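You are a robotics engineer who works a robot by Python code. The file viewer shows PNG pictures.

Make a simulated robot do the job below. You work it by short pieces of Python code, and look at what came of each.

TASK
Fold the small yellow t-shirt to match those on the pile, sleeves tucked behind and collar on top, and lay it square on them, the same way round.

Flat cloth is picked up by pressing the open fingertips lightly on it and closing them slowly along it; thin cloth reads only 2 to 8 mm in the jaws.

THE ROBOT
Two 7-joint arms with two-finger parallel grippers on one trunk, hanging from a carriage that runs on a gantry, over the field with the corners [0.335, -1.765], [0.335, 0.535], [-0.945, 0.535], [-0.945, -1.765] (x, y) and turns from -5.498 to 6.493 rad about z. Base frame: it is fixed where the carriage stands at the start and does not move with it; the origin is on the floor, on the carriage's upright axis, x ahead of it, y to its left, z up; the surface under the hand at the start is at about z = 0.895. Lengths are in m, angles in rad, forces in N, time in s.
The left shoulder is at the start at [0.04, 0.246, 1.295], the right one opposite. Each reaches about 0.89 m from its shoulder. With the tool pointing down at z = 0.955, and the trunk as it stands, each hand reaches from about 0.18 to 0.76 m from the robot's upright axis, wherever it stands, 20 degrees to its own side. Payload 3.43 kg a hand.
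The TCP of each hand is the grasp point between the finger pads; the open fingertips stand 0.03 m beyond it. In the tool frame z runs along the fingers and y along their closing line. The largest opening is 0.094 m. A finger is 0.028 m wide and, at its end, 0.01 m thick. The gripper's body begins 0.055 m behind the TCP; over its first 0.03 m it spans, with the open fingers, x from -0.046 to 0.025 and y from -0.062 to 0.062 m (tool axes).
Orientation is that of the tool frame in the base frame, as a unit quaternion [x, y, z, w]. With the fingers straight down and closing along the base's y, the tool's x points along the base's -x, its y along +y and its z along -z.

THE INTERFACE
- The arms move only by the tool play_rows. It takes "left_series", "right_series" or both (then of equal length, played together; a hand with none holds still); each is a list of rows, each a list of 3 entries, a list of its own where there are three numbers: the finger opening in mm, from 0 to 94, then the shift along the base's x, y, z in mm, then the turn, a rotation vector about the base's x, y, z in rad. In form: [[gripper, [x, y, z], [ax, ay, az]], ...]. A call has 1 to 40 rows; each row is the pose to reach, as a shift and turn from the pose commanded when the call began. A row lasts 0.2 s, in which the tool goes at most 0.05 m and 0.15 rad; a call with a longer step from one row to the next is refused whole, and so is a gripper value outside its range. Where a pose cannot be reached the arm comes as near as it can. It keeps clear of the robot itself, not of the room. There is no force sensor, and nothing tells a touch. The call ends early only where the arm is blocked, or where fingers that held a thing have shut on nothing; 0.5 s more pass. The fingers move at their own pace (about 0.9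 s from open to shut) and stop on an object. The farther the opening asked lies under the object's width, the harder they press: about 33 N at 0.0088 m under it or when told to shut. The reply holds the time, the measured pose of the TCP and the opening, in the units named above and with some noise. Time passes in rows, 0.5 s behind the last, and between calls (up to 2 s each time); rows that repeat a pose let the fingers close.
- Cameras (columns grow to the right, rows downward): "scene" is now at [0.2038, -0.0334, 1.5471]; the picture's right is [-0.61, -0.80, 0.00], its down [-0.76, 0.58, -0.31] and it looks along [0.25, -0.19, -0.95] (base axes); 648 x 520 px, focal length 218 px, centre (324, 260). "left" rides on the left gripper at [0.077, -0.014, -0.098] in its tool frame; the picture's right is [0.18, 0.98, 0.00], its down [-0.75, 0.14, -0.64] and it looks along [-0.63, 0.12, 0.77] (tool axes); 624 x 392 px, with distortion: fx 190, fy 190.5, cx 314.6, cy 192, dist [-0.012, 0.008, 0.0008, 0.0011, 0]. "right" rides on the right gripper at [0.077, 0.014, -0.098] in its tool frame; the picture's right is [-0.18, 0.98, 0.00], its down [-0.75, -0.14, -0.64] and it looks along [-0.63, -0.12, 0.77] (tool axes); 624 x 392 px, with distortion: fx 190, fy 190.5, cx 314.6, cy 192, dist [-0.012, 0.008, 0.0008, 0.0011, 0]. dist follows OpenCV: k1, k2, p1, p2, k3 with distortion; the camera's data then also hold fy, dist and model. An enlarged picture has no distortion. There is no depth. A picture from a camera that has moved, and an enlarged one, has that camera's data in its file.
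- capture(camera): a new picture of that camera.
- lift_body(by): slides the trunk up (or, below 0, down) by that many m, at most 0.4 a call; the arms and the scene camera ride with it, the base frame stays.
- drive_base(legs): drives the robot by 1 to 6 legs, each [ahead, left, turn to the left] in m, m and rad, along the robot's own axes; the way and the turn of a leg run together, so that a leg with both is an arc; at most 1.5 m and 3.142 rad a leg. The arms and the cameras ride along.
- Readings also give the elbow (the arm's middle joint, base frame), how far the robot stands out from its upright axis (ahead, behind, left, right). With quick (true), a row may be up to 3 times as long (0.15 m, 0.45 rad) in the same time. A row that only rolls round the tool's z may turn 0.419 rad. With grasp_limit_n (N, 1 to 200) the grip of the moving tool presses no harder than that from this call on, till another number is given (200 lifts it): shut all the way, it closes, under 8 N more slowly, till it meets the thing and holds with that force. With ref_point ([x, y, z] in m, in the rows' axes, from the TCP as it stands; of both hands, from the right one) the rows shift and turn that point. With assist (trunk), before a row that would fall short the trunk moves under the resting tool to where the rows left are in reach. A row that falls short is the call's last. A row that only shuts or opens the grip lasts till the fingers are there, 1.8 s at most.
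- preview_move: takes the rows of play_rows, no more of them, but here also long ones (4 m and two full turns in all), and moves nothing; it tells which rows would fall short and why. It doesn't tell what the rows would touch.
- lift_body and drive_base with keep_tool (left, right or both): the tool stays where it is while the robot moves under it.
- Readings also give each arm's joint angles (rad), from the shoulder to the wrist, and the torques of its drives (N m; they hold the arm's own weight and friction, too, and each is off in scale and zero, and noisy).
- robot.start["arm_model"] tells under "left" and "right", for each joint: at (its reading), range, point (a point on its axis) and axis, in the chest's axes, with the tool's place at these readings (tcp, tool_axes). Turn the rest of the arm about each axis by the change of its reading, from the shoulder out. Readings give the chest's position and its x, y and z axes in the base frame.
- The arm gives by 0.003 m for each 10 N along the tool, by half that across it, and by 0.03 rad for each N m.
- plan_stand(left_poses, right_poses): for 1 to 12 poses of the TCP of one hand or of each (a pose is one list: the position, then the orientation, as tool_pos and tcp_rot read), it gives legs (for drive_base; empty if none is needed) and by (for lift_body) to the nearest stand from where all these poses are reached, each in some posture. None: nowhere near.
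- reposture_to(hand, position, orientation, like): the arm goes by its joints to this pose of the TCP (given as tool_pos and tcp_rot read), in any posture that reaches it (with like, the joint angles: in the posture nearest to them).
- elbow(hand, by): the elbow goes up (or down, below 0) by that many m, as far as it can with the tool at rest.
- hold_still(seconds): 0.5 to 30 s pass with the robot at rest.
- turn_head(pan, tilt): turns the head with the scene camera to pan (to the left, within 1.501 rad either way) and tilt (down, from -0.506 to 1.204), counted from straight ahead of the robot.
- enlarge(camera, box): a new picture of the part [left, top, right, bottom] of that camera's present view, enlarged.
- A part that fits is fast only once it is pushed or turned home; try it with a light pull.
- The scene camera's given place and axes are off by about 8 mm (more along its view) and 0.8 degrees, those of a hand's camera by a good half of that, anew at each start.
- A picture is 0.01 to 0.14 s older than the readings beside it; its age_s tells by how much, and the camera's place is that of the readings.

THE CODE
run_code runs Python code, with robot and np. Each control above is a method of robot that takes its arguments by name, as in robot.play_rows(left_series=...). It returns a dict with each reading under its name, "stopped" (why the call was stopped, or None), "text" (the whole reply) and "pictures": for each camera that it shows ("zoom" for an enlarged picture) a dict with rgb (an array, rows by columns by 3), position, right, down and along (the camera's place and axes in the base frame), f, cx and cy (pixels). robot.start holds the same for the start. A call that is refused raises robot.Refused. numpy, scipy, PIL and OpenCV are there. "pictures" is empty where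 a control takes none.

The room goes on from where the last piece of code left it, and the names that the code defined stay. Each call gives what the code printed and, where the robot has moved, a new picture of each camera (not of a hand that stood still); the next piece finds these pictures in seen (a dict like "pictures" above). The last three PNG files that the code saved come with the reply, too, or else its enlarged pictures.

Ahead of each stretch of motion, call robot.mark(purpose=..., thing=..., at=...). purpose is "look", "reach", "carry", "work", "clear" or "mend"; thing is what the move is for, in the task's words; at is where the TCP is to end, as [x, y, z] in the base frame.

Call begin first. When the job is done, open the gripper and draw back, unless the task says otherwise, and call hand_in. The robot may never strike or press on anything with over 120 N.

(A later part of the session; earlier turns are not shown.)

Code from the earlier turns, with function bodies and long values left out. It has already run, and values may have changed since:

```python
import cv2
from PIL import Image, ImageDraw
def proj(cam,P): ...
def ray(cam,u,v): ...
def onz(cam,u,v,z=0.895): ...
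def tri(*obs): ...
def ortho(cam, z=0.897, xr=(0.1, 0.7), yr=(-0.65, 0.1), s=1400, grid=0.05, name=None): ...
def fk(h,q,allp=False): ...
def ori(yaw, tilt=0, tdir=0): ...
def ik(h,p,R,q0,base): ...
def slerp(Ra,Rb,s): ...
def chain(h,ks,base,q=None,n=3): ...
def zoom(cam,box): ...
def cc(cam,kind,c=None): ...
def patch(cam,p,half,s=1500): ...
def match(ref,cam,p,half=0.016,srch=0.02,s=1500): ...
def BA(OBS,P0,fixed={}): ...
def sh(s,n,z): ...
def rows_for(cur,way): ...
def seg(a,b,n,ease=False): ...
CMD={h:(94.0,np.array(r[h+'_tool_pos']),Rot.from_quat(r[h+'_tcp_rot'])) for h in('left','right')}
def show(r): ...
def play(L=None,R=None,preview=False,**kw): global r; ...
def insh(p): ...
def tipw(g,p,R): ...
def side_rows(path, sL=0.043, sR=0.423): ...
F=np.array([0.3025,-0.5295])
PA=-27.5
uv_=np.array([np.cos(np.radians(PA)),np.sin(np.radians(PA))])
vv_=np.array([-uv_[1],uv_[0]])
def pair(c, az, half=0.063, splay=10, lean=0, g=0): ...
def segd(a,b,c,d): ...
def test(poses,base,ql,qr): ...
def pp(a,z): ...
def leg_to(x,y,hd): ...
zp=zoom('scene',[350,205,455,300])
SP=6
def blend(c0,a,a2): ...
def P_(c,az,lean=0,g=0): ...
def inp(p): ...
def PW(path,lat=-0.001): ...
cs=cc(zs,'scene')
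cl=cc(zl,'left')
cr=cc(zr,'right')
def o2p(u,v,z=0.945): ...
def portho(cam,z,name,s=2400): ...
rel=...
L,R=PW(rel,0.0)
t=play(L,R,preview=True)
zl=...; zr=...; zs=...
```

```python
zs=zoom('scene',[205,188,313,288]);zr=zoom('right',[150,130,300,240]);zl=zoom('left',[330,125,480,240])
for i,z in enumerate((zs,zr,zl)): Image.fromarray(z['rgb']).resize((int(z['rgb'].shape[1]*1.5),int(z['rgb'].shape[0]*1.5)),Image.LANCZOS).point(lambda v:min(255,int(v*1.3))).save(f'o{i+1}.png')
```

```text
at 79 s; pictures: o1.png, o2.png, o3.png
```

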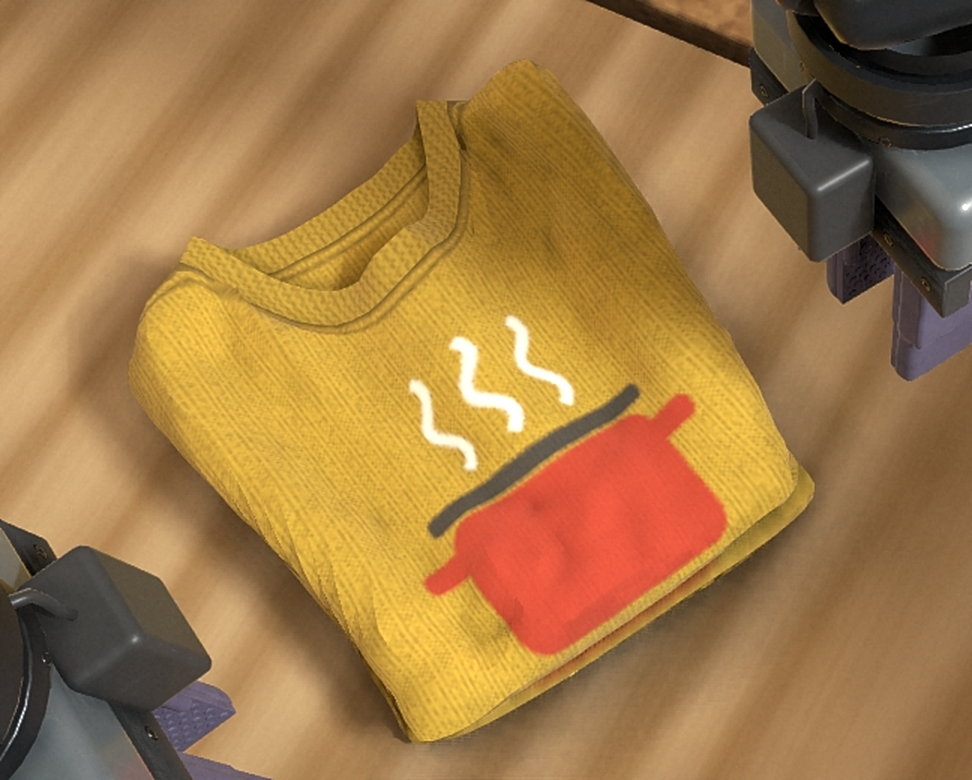

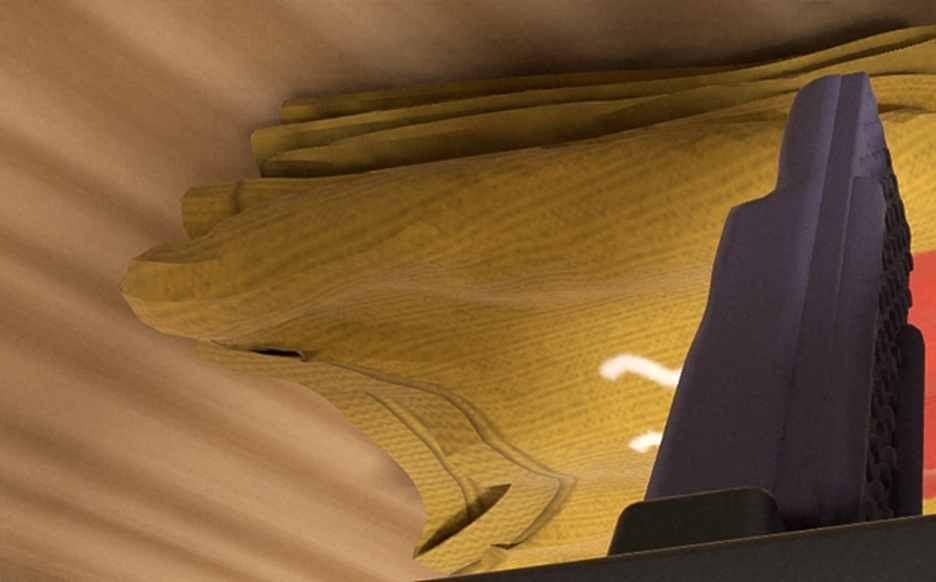

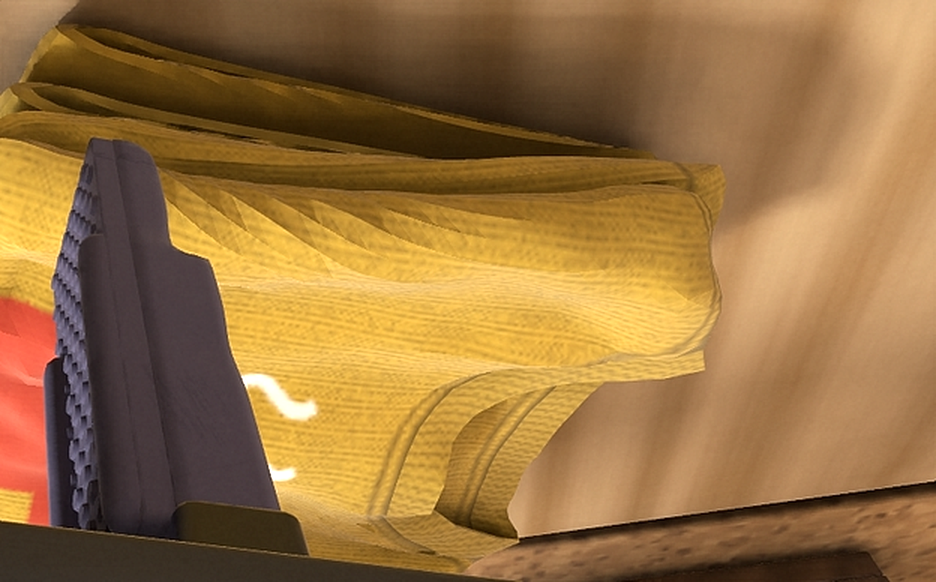

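```python
cs=cc(zs,'scene');cl=cc(zl,'left');cr=cc(zr,'right')
k=1/1.5
for nm,o in {'shR':((cs,528*k,60*k),(cr,121*k,289*k)),'tipR':((cs,418*k,101*k),(cr,196*k,354*k)),'tipL':((cs,192*k,237*k),(cl,703*k,371*k)),'tipR from L':((cs,418*k,101*k),(cl,519*k,539*k)),'steamR':((cs,512*k,320*k),(cr,605*k,371*k)),'steamM':((cs,457*k,343*k),(cr,634*k,444*k),(cl,292*k,472*k)),'steamL':((cs,415*k,385*k),(cl,312*k,408*k)),'shL top':((cs,152*k,298*k),(cl,717*k,305*k)),'collar front':((cs,345*k,332*k),(cl,372*k,510*k))}.items():
    p,e=tri(*o);print(nm,inp(p),e)
for z in (0.93,0.94):print('hem corners',inp(onz(cr,184*k,190*k,z)),inp(onz(cl,722*k,166*k,z)))
print('pile low corner now',inp(onz(cl,58*k,27*k,0.905)),inp(onz(cr,283*k,102*k,0.905)))
print('fold corners',inp(onz(cs,412*k,742*k,0.94)),inp(onz(cs,795*k,490*k,0.94)),'pile foldR',inp(onz(cs,815*k,492*k,0.927)))
```

```text
shR [ 0.1958 -0.0914  0.9741] [0.0005, 0.0005]
tipR [ 0.2229 -0.0495  0.9512] [0.0005, 0.0005]
tipL [0.2181 0.0532 0.9599] [0.001, 0.001]
tipR from L [ 0.2233 -0.0492  0.9532] [0.0011, 0.0011]
steamR [ 0.1111 -0.0268  0.9603] [0.0009, 0.0009]
steamM [ 0.1115 -0.0045  0.9693] [0.0004, 0.0019, 0.0021]
steamL [0.1121 0.0168 0.9608] [0.0011, 0.0011]
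shL top [0.2035 0.078  0.9602] [0.0008, 0.0008]
collar front [0.1182 0.025  1.0034] [0.0005, 0.0005]
hem corners [ 0.2066 -0.0877  0.93  ] [0.2037 0.1025 0.93  ]
hem corners [ 0.1963 -0.0935  0.94  ] [0.1938 0.1081 0.94  ]
pile low corner now [0.0174 0.0968 0.905 ] [ 0.1851 -0.094   0.905 ]
fold corners [0.0018 0.0916 0.94  ] [-0.0021 -0.0758  0.94  ] pile foldR [-0.0027 -0.0833  0.927 ]
at 79 s; pictures: none, as the robot has not moved
```

```python
a,b=pair(pp(-0.005,1.11),PA,half=0.18,splay=SP,lean=0,g=94)
L=seg(CMD['left'],a,5,True);R=seg(CMD['right'],b,5,True)
t=play(L,R,preview=True)
if 'every row' in t:
    robot.mark(purpose="clear",thing="small yellow t-shirt",at=R[-1][1].tolist())
    play(L,R)
    zs=zoom('scene',[190,175,330,295])
    portho(cc(zs,'scene'),0.958,'o1.png');Image.fromarray(zs['rgb']).save('o2.png')
```

```text
every row is in reach
left [ 0.3826 -0.3646  1.1398] err mm [-0.   0.1 -0. ] rot [-0.002  0.004 -0.005] w 0.094 q [2.227, 0.62, -2.035, 2.066, -1.152, 0.452, 1.433] tq [17.43, -2.21, 10.37, -5.42, 0.16, -0.09, 0.53]
right [ 0.213  -0.6896  1.1398] err mm [-0.5  0.  -0. ] rot [ 0.003 -0.001  0.002] w 0.094 q [2.267, 0.831, -2.093, 2.094, -1.25, 0.438, 1.227] tq [14.88, -4.69, 8.67, -3.07, 0.25, -0.08, 0.06]
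stopped None clock 81.0 chest [-0.0601, -0.2951, 1.2952]
at 81 s; pictures: scene, right, left, o1.png, o2.png
```

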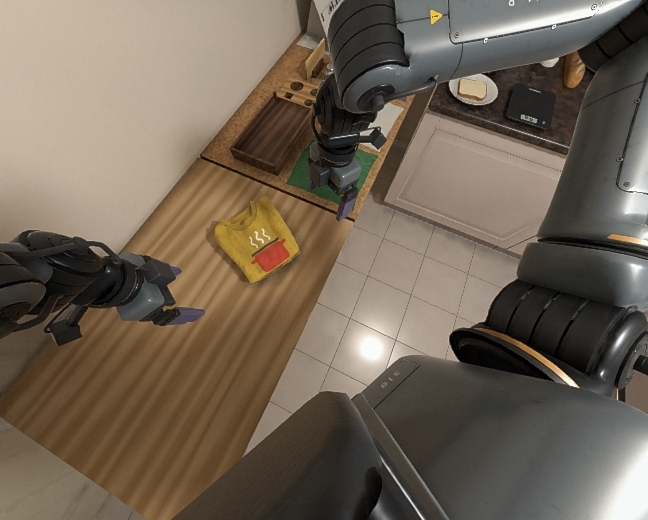

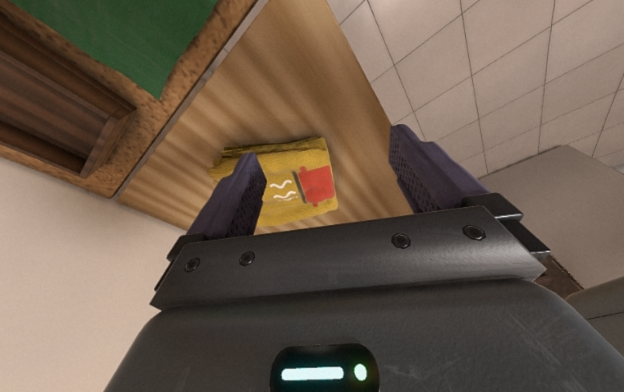

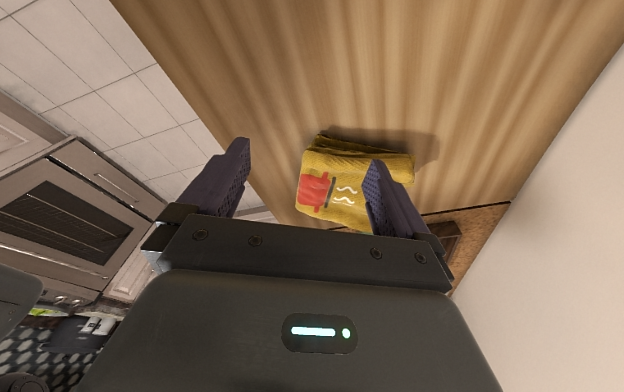

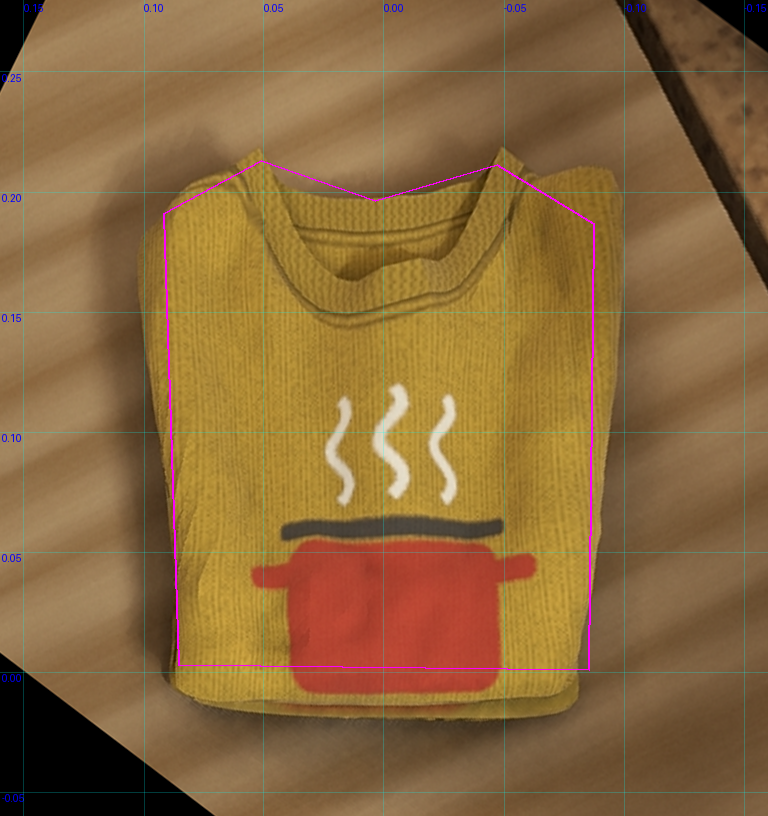

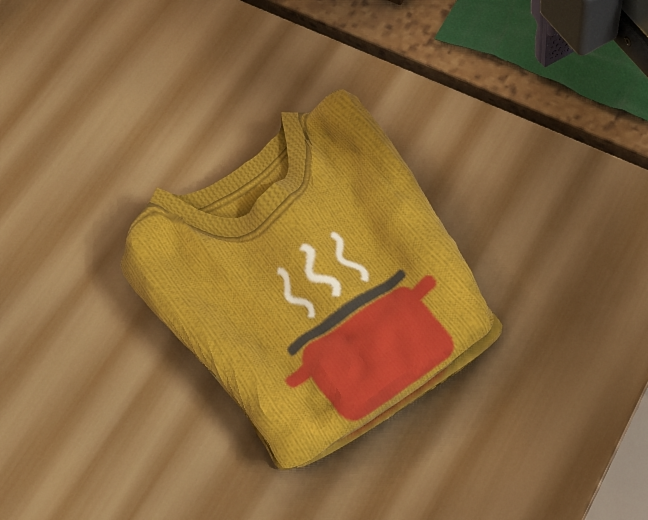

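Request:
hand_in()

```text
Handed in.
```

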